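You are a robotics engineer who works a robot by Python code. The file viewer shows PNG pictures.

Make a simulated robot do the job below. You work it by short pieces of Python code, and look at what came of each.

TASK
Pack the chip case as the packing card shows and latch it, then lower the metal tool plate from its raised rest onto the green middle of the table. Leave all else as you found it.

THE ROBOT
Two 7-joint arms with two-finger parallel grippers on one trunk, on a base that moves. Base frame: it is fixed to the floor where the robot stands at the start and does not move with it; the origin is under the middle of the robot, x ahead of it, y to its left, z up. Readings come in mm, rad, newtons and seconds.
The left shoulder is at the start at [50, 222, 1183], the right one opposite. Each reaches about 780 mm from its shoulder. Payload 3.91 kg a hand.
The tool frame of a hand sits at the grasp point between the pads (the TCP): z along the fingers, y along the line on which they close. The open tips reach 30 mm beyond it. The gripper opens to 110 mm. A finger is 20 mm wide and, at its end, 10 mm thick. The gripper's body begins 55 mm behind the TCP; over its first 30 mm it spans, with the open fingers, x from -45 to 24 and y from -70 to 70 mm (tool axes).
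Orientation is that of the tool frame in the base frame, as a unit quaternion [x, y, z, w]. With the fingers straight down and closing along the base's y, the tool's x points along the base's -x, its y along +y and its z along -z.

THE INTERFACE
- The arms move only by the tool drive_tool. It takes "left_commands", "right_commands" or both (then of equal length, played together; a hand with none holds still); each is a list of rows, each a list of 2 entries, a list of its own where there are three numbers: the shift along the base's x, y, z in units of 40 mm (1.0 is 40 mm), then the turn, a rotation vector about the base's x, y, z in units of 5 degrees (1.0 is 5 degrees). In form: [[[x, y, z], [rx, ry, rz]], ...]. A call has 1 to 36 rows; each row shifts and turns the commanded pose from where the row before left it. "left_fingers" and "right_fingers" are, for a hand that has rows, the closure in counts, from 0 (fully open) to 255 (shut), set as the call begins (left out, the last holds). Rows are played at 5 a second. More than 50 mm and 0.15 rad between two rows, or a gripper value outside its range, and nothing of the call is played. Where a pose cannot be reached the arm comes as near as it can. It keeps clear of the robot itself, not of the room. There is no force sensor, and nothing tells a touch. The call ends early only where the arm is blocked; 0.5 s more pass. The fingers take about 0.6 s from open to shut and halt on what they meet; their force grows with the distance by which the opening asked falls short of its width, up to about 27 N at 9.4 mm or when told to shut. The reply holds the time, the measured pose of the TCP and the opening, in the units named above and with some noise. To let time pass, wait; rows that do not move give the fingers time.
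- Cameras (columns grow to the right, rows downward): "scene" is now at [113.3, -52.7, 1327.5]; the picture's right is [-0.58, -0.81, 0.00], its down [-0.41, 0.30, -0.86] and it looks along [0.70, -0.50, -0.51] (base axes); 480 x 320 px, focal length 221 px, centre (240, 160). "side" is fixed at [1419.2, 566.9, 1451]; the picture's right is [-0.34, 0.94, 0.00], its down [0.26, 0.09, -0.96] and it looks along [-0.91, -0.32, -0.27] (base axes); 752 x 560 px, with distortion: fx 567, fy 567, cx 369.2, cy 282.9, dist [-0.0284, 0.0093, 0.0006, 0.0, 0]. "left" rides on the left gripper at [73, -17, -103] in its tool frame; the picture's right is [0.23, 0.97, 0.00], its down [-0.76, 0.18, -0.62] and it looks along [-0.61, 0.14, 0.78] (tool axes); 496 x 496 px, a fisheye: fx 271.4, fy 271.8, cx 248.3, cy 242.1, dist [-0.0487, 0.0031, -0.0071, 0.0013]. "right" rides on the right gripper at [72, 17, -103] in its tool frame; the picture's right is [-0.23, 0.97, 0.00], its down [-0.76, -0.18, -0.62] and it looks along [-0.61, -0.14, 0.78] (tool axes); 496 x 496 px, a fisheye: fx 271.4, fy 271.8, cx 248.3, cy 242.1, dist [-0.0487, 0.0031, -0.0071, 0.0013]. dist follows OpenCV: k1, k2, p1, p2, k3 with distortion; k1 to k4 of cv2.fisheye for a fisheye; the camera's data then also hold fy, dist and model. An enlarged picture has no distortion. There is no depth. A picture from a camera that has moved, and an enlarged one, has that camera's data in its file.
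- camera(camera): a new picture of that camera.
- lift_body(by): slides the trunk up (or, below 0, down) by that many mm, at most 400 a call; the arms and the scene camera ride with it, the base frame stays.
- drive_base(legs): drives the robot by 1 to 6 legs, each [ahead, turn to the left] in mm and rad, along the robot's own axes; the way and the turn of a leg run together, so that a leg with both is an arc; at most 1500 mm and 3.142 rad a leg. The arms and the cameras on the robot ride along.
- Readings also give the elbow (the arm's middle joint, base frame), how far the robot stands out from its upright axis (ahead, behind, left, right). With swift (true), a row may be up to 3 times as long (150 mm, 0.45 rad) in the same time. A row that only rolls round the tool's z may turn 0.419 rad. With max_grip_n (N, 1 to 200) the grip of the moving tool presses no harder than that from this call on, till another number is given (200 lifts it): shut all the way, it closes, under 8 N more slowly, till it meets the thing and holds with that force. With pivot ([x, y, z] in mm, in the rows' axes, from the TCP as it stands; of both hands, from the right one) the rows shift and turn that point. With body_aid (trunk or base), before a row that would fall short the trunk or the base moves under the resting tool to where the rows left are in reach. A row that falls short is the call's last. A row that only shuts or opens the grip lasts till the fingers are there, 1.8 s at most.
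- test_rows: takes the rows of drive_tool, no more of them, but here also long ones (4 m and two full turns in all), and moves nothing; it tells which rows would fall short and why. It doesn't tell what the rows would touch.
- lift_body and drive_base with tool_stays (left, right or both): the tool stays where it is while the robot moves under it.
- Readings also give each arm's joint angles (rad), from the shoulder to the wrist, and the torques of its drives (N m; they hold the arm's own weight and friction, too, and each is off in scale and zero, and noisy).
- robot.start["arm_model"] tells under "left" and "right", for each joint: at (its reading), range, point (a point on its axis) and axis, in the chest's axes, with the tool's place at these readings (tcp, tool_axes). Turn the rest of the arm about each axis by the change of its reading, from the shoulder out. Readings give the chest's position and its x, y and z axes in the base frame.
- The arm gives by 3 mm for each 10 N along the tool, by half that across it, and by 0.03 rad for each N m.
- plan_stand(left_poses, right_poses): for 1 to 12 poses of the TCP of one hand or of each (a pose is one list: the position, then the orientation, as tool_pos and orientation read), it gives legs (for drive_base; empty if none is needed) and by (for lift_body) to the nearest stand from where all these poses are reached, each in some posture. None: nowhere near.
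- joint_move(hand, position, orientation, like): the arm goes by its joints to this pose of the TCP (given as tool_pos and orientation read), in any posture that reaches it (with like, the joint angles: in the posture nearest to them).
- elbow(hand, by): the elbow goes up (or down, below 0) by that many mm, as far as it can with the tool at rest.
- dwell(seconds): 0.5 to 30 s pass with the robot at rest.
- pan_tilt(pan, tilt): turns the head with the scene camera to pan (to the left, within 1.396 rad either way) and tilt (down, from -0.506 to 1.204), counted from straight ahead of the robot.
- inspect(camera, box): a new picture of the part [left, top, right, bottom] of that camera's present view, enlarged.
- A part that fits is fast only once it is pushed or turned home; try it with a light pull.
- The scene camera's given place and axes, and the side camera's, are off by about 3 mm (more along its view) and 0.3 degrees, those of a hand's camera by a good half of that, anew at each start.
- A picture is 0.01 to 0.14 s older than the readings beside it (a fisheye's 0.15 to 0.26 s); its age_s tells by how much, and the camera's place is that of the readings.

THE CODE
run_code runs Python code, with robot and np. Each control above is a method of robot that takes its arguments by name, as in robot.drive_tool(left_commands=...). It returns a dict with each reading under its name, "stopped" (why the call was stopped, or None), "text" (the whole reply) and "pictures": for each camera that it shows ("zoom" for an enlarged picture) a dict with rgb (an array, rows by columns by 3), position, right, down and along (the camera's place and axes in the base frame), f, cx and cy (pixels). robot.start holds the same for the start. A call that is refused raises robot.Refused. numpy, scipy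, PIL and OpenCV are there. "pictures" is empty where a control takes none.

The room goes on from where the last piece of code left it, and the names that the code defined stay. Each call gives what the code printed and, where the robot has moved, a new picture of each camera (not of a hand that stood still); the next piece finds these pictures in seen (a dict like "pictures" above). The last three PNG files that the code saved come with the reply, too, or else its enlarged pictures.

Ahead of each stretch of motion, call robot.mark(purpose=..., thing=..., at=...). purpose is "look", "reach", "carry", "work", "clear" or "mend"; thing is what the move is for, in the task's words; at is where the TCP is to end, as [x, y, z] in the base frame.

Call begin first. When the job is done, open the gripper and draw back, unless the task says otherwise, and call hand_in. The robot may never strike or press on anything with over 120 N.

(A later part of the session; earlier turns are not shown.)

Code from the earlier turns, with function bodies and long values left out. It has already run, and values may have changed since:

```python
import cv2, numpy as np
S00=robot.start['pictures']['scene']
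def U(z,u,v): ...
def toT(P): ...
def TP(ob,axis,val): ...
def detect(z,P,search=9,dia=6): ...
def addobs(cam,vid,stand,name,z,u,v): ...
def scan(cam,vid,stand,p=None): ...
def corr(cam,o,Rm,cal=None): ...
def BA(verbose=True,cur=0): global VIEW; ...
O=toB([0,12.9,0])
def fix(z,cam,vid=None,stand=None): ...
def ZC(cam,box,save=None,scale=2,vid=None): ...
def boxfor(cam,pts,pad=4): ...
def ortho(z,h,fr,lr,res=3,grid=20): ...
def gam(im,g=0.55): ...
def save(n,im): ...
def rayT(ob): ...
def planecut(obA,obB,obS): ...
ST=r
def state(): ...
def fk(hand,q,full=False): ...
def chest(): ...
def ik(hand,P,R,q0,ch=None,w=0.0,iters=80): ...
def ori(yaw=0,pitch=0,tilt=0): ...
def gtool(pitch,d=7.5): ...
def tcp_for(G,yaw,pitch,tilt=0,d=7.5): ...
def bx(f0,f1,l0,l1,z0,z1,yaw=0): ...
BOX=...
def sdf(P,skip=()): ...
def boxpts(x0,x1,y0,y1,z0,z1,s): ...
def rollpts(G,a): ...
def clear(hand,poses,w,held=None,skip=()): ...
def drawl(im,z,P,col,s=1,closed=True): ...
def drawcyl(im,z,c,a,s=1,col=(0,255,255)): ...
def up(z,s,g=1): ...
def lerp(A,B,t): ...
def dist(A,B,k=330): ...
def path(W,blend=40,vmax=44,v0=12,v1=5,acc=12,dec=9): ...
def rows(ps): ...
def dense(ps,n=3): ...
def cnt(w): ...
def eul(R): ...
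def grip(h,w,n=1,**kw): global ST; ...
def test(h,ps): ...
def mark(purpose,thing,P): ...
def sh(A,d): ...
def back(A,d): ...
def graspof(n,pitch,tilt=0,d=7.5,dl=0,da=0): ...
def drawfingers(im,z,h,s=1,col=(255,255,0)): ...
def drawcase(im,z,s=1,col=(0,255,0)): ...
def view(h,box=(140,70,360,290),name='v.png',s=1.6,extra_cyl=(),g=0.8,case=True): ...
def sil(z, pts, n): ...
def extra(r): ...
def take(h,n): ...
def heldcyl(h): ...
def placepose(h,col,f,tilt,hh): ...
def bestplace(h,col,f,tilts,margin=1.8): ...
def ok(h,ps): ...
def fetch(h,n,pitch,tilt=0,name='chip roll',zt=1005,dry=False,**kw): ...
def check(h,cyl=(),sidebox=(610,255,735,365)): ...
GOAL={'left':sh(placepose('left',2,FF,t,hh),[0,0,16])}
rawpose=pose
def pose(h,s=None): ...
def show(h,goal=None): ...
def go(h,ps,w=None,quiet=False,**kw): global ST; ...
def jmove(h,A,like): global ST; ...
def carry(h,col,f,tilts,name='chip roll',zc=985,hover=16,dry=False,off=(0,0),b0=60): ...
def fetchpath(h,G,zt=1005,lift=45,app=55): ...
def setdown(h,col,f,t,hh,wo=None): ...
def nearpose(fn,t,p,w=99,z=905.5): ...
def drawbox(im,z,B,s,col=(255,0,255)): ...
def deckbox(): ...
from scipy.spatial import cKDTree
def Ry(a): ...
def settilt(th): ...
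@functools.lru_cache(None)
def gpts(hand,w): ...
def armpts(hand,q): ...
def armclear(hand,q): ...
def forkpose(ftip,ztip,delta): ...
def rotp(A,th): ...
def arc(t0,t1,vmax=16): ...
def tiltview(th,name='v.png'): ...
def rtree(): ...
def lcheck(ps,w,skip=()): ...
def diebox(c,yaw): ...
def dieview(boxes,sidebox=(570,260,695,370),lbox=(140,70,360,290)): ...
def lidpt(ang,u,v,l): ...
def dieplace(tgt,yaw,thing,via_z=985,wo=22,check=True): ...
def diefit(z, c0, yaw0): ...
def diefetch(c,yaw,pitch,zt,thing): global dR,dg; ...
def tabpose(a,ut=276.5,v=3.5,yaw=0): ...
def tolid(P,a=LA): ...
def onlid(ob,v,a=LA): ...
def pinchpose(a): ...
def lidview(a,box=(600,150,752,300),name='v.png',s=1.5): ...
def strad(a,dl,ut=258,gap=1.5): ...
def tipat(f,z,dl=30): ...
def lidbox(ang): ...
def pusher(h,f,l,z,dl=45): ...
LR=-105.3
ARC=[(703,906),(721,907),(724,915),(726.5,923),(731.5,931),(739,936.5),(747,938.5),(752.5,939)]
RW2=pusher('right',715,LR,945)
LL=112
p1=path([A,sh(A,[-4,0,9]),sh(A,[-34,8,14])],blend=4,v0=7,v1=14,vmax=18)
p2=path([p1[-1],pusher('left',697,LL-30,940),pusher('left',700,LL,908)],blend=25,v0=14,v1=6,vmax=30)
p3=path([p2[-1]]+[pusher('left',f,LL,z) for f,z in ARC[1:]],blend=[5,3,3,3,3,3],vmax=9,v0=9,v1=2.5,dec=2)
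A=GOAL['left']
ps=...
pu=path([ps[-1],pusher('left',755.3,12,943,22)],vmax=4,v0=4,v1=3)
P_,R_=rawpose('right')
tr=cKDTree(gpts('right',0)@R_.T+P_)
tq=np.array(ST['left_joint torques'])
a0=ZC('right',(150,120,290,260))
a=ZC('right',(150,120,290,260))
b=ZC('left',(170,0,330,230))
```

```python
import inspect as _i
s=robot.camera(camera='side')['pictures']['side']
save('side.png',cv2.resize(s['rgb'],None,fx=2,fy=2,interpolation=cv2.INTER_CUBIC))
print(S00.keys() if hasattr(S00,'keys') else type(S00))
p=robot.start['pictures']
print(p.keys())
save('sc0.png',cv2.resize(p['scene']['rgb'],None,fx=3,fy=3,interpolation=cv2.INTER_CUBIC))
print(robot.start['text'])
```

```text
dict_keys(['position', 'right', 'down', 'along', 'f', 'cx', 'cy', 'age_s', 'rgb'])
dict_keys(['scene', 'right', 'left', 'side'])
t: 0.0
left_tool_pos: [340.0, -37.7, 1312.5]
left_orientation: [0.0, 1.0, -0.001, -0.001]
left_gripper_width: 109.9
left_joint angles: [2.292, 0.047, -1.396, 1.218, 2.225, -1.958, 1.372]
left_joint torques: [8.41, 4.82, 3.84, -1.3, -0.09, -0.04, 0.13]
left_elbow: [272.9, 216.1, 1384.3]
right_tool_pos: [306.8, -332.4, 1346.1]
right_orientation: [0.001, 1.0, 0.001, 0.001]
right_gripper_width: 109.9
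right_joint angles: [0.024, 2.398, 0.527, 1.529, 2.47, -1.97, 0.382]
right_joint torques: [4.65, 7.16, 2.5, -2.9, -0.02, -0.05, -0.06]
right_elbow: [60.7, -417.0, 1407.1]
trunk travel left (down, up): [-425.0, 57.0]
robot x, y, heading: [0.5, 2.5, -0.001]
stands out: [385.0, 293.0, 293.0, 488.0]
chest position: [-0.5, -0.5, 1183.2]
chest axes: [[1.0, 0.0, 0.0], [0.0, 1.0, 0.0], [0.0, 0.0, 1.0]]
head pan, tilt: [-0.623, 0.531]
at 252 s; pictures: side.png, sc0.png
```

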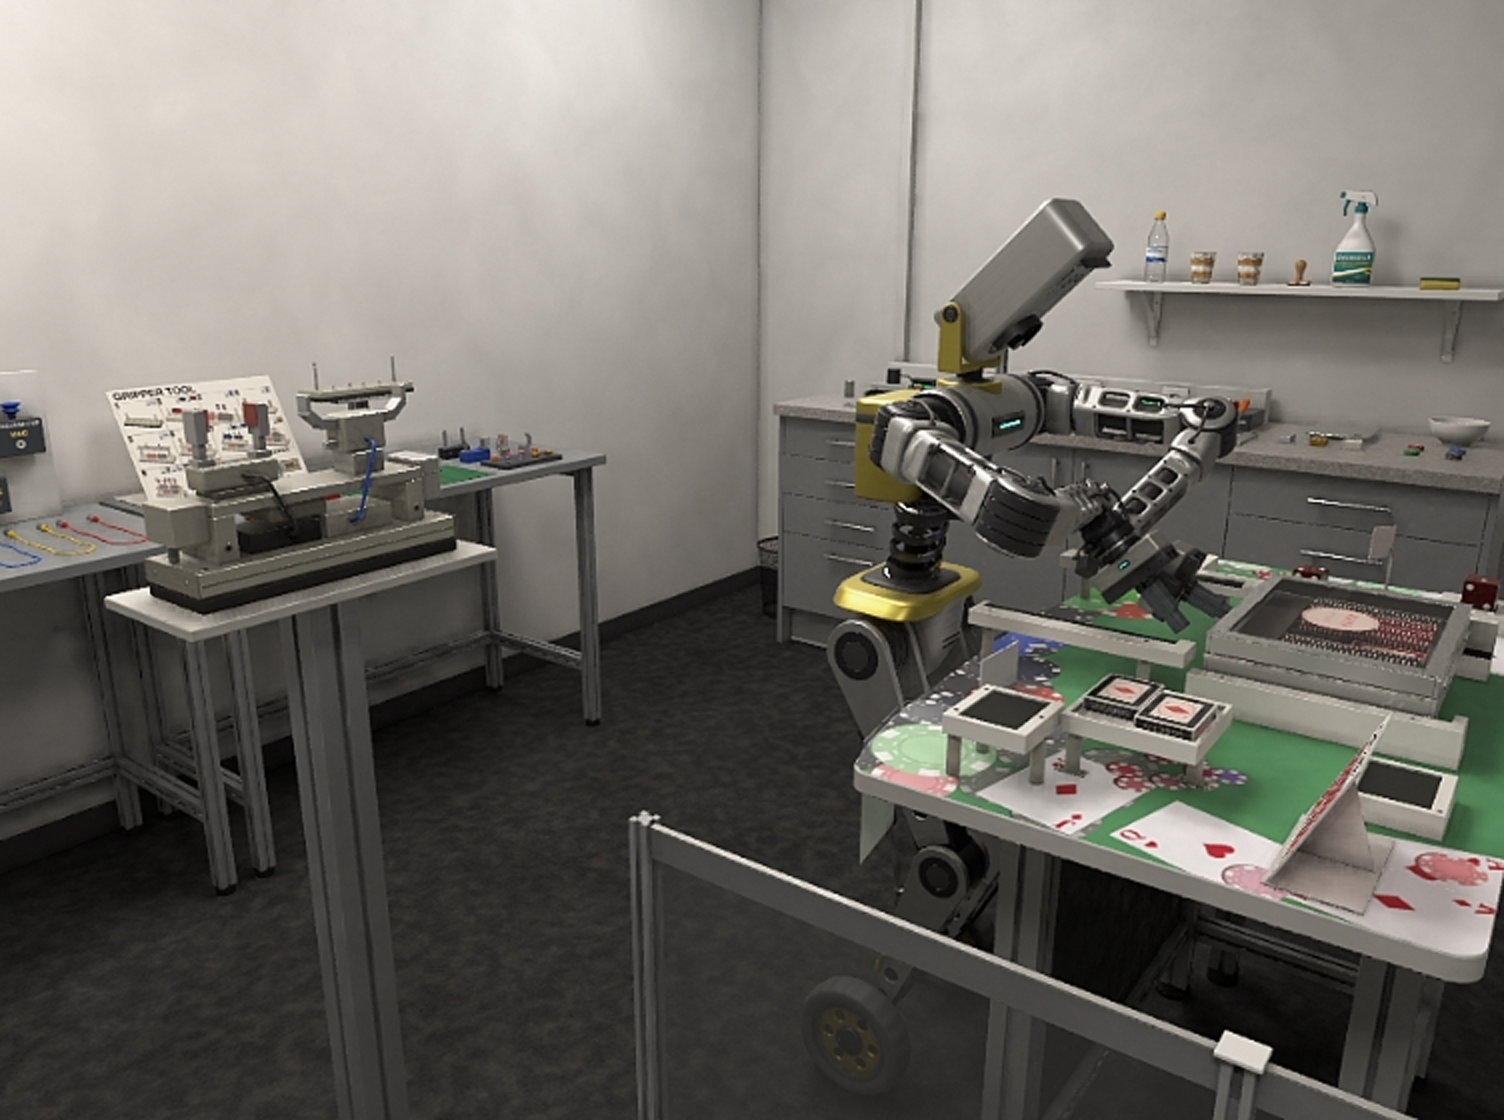

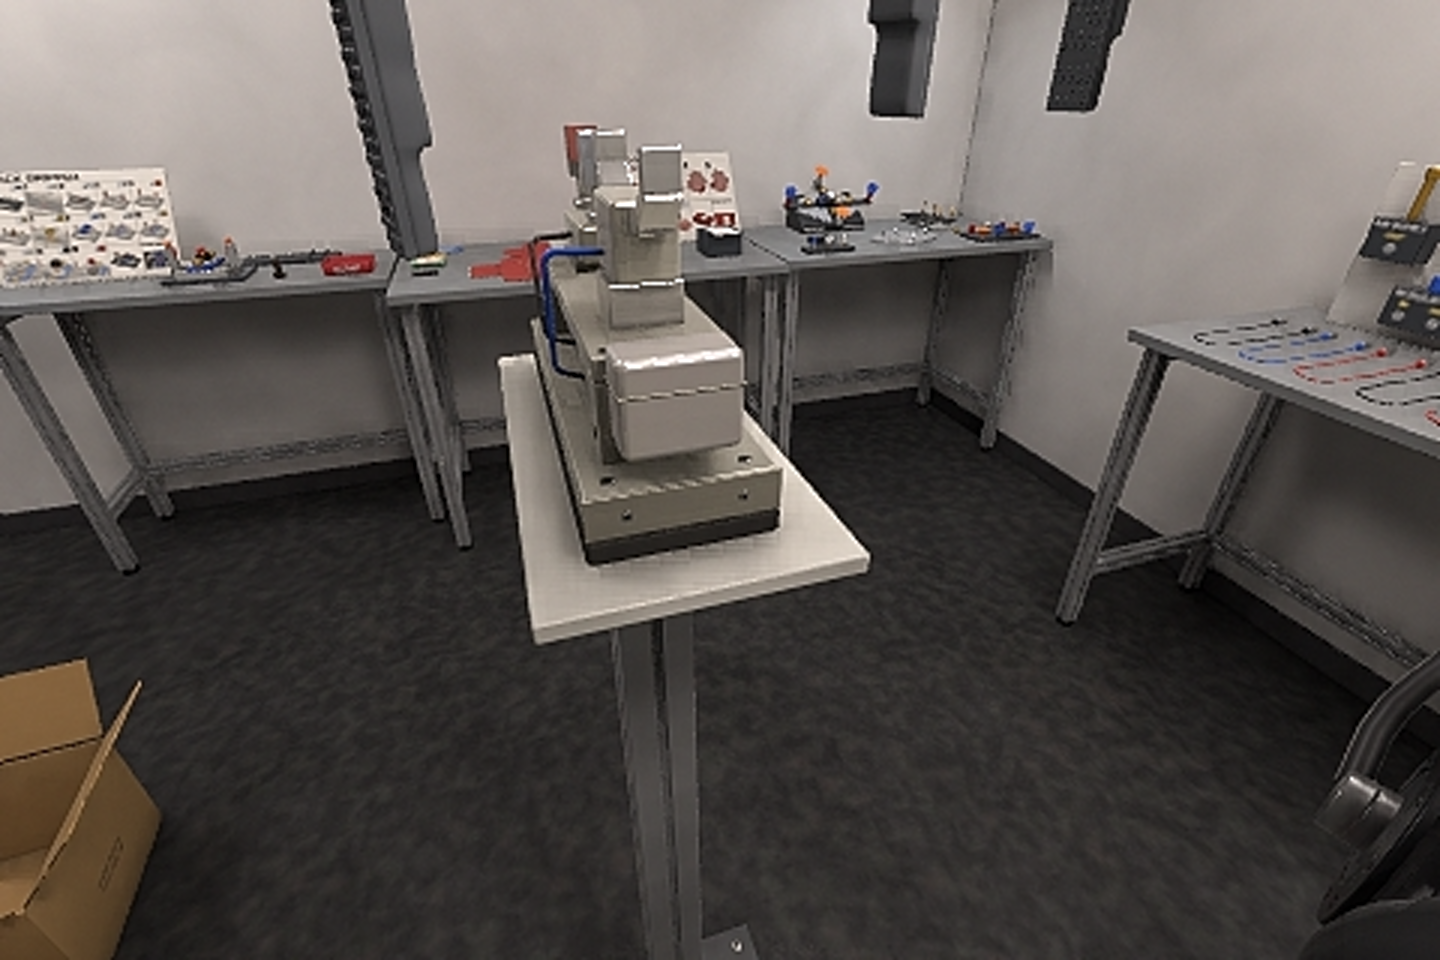

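```python
zA=ZC('side',[50,170,260,330],'zA.png',2)
zB=ZC('side',[60,190,160,315],'zB.png',2)
zC=ZC('side',[135,170,240,295],'zC.png',2)
print(zA['rgb'].shape,zB['rgb'].shape,zC['rgb'].shape)
```

```text
(561, 752, 3) (561, 752, 3) (561, 752, 3)
at 252 s; pictures: zA.png, zB.png, zC.png
```

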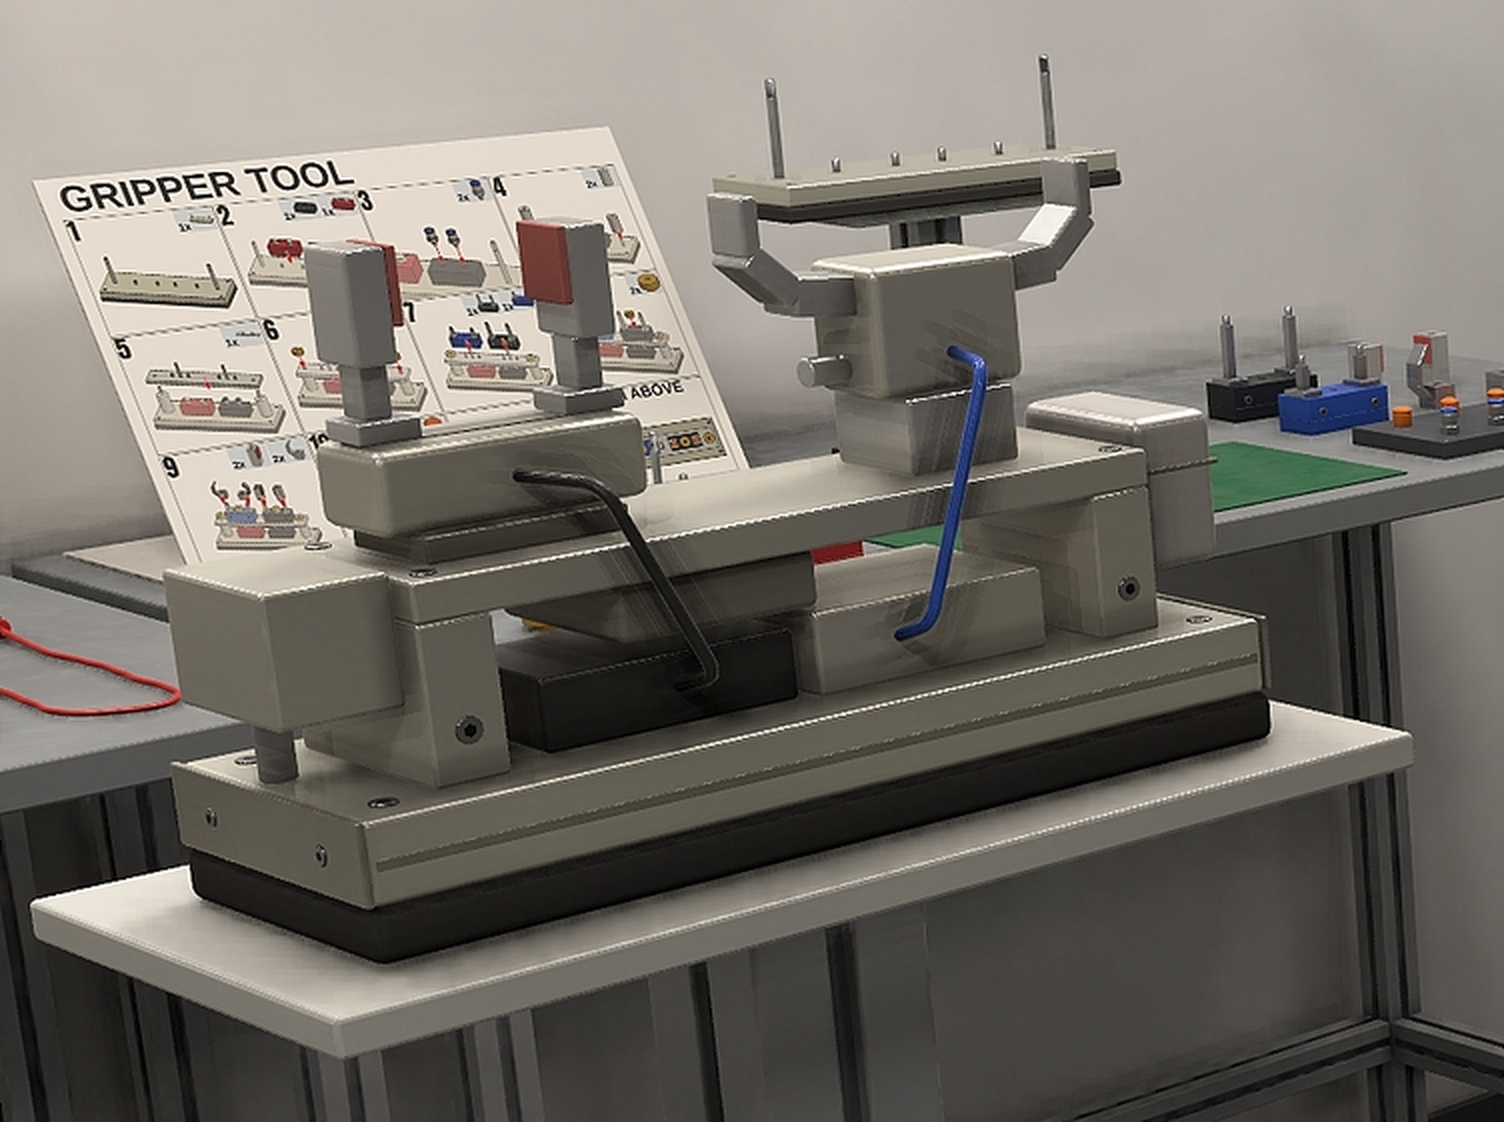

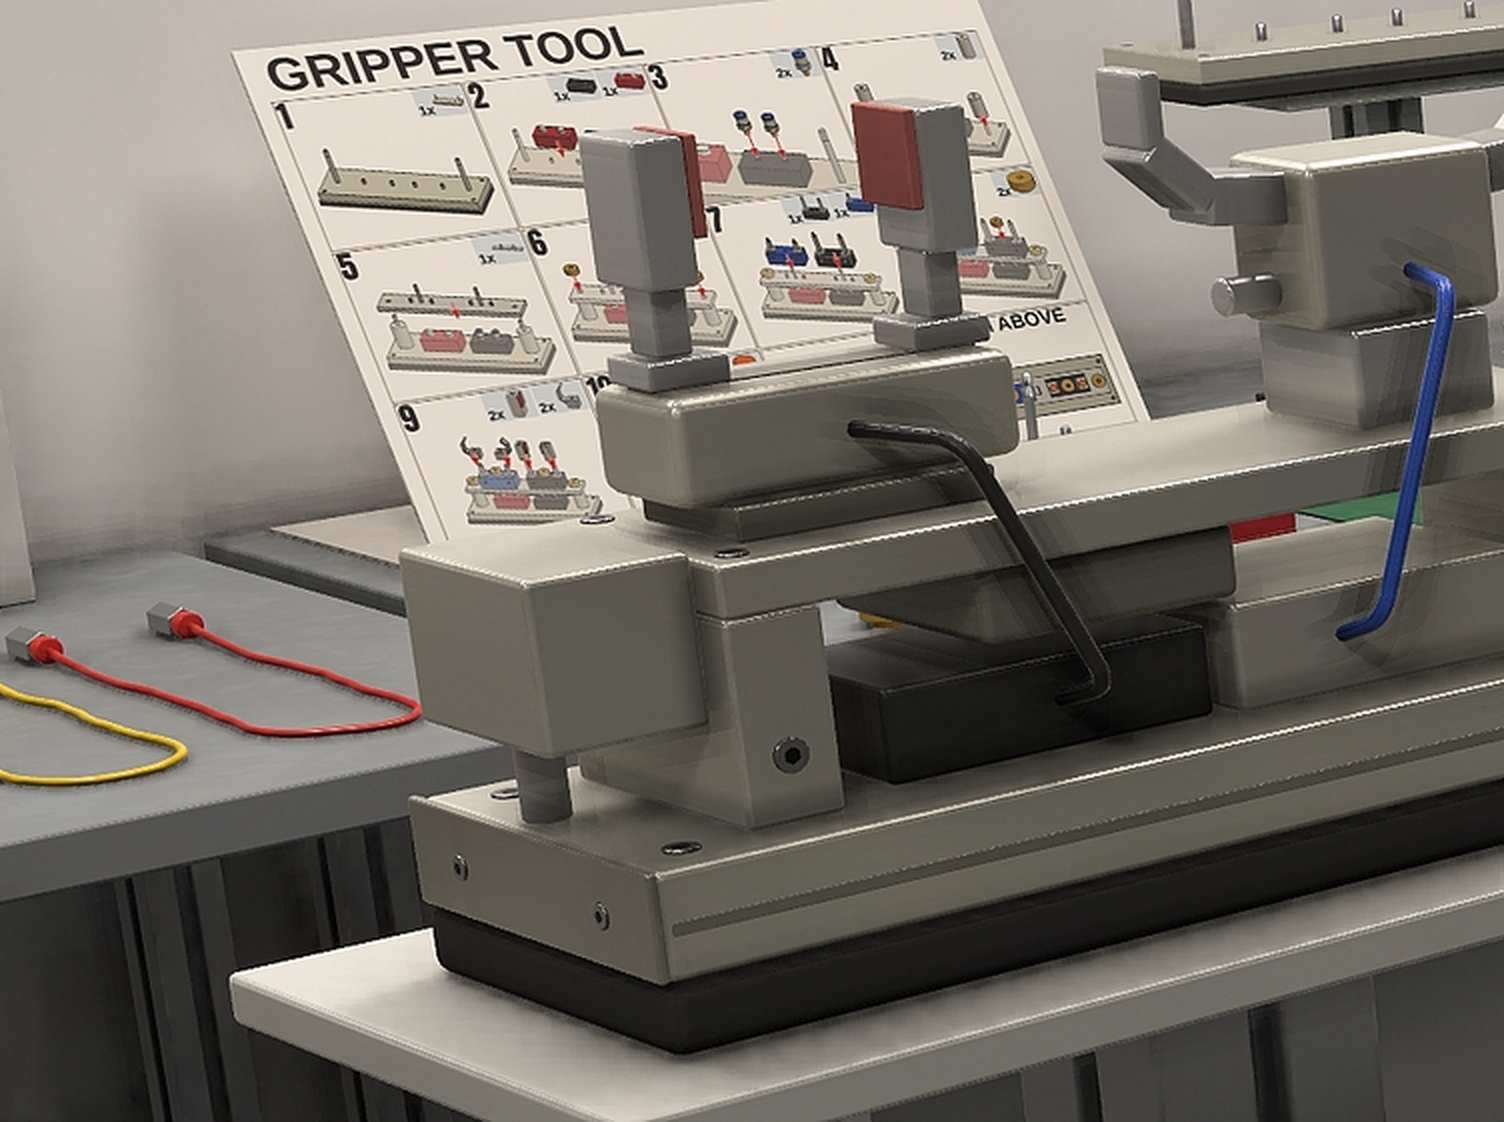

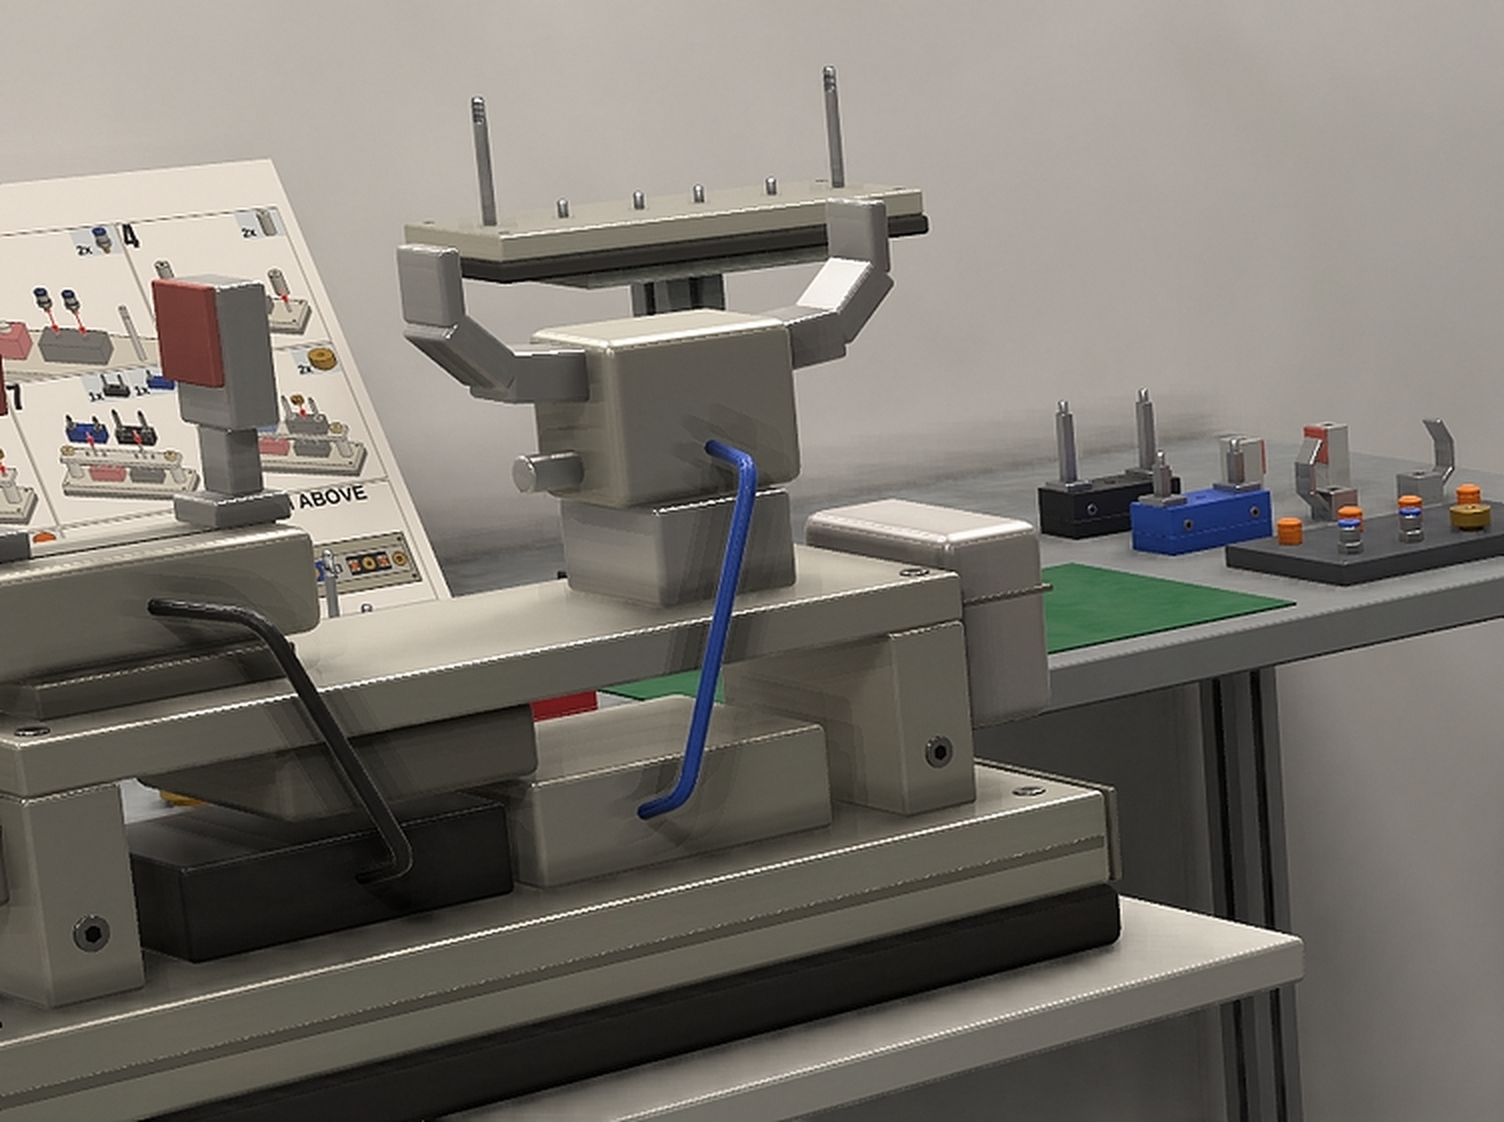

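```python
h=robot.camera(camera='scene')['pictures']['scene']
save('head.png',cv2.resize(h['rgb'],None,fx=3,fy=3,interpolation=cv2.INTER_CUBIC))
zh=ZC('scene',[0,0,480,320],None,2)
print(zh['rgb'].shape)
im=ortho(zh,859,(380,1350),(-750,750),res=1,grid=100)
save('orth.png',im)
zs=ZC('side',[420,250,752,520],'zs.png',2)
print(BOX.keys() if hasattr(BOX,'keys') else BOX)
```

```text
(320, 480, 3)
dict_keys(['table', 'railL', 'railR', 'postL', 'postR', 'postL0', 'postR0', 'supL', 'supR', 'supL2', 'supR2', 'floor', 'wallL', 'wallR', 'wallF', 'wallB', 'blkF', 'blkB', 'latchL', 'latchR', 'tray', 'newR', 'card', 'BH', 'bigdie', 'newL', 'bigdie2', 'LH', 'RH', 'div0', 'div1', 'div2', 'div3', 'div4', 'div5', 'div6', 'div7', 'traydecks', 'deckin', 'dA', 'dB', 'dC', 'lid'])
at 252 s; pictures: head.png, orth.png, zs.png
```

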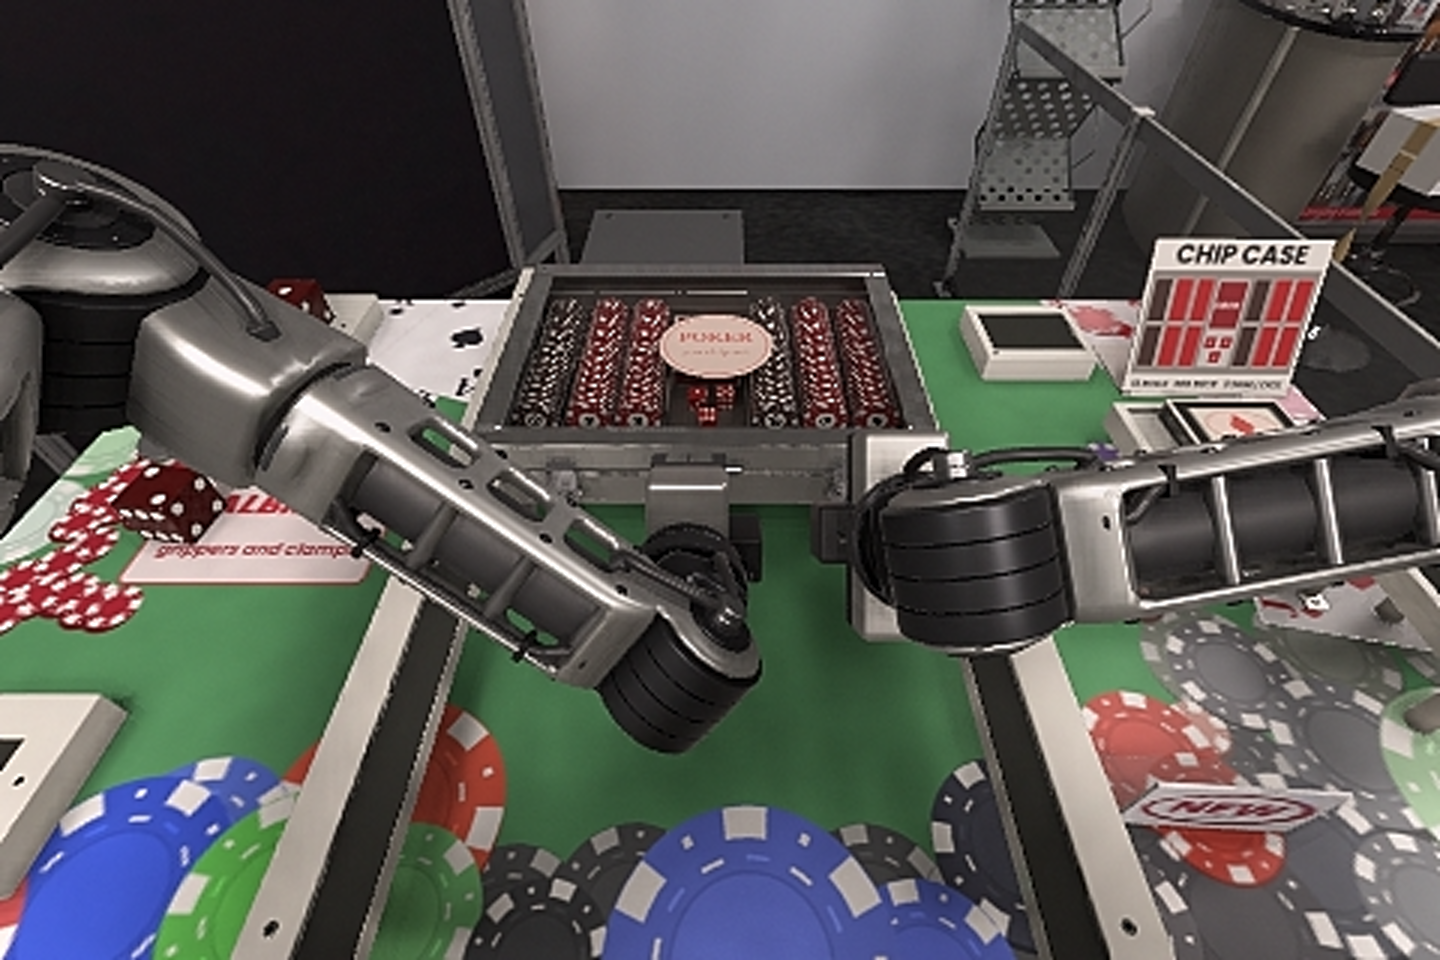

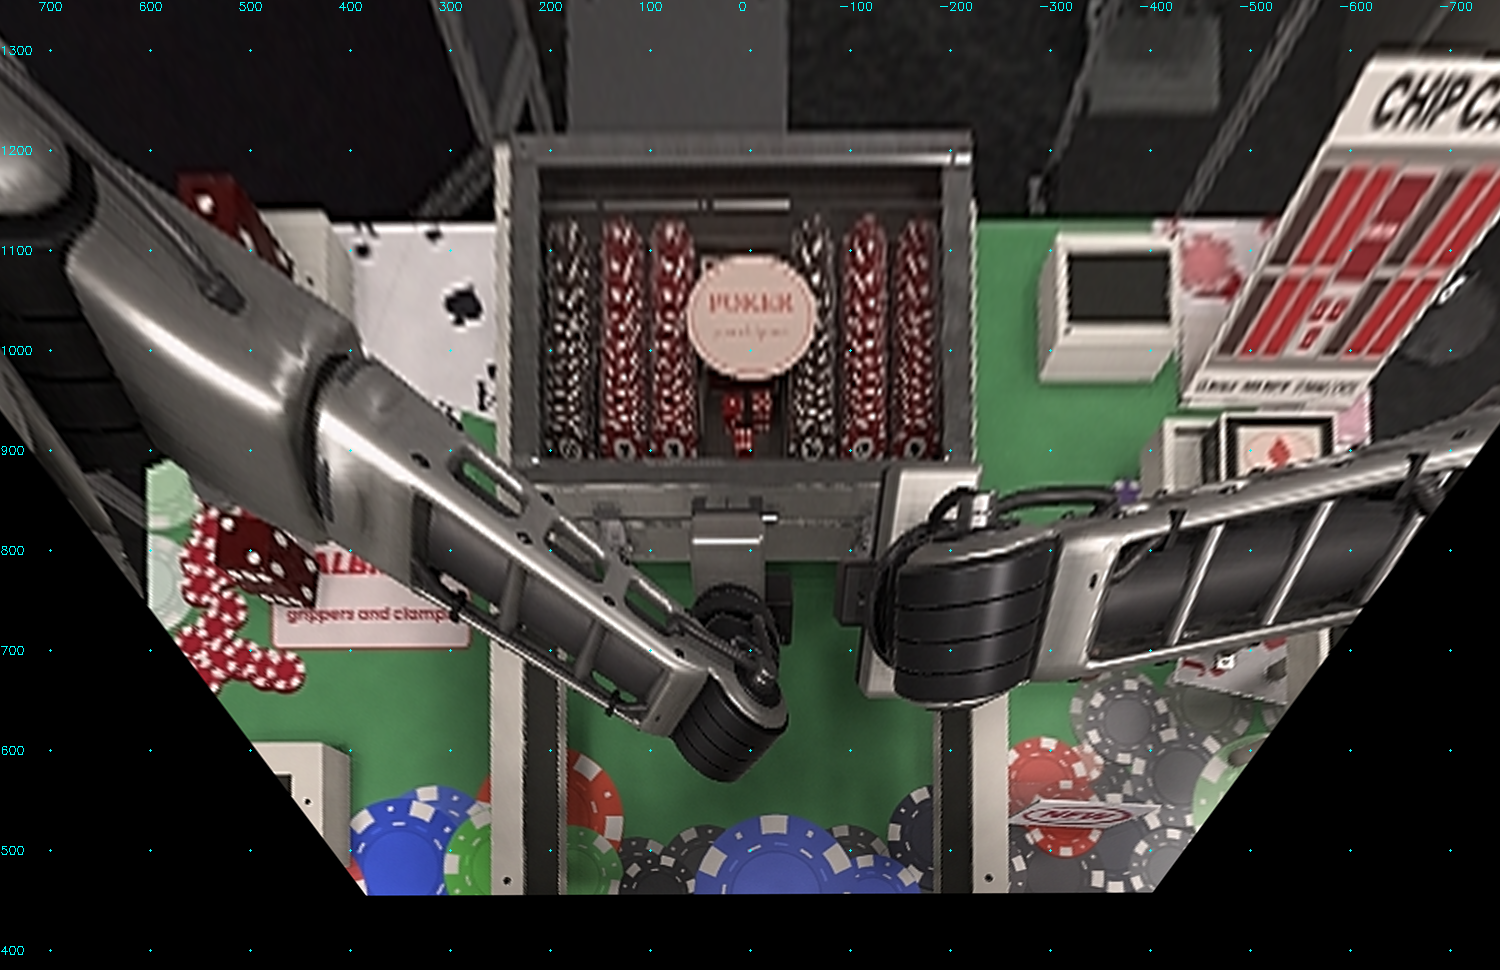

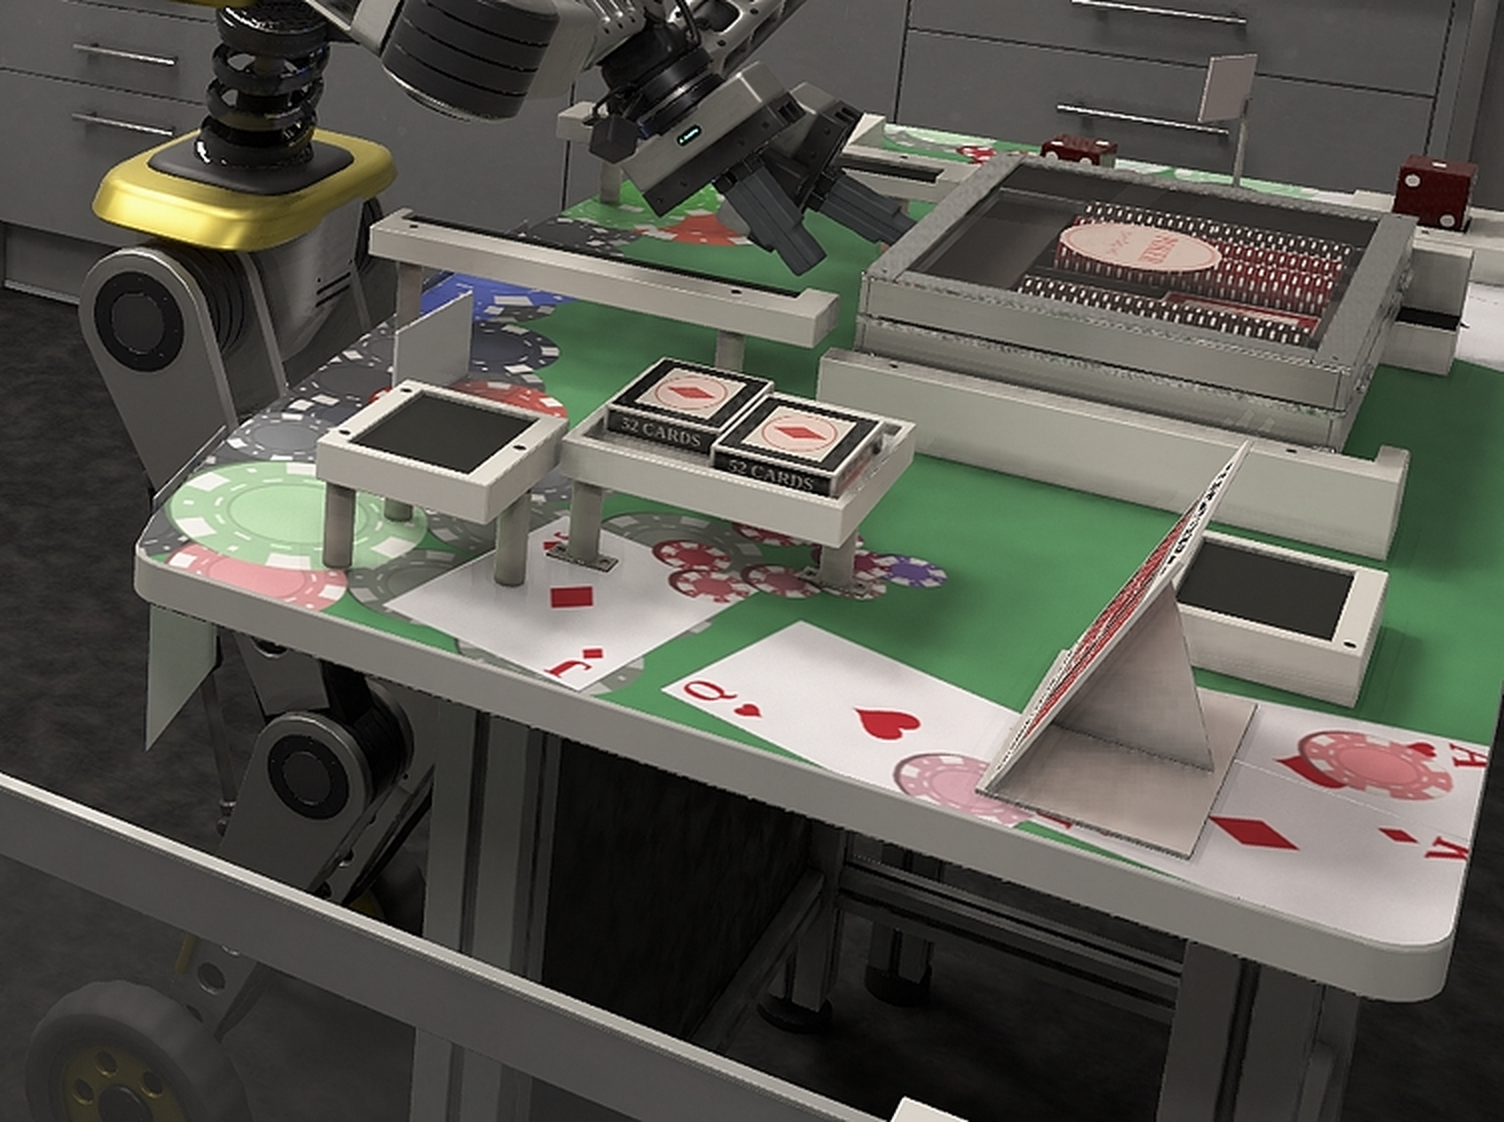

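```python
h0=fix(robot.start['pictures']['scene'],'scene')
s0=fix(s,'side')
print(O, toT([490,-243,1160]))
im=ortho(h0,0,(-1500,700),(-2600,0),res=0.5,grid=200); save('o1.png',im)
im=ortho(s0,0,(-1800,700),(-1800,900),res=0.5,grid=200); save('o2.png',im)
l0=fix(robot.start['pictures']['left'],'left'); r0=fix(robot.start['pictures']['right'],'right')
save('hands0.png',cv2.resize(np.hstack([l0['rgb'],r0['rgb']]),None,fx=1.6,fy=1.6,interpolation=cv2.INTER_CUBIC))
```

```text
[-509.313    1.847    0.   ] [   69.719 -1026.507  1160.   ]
at 252 s; pictures: o1.png, o2.png, hands0.png
```

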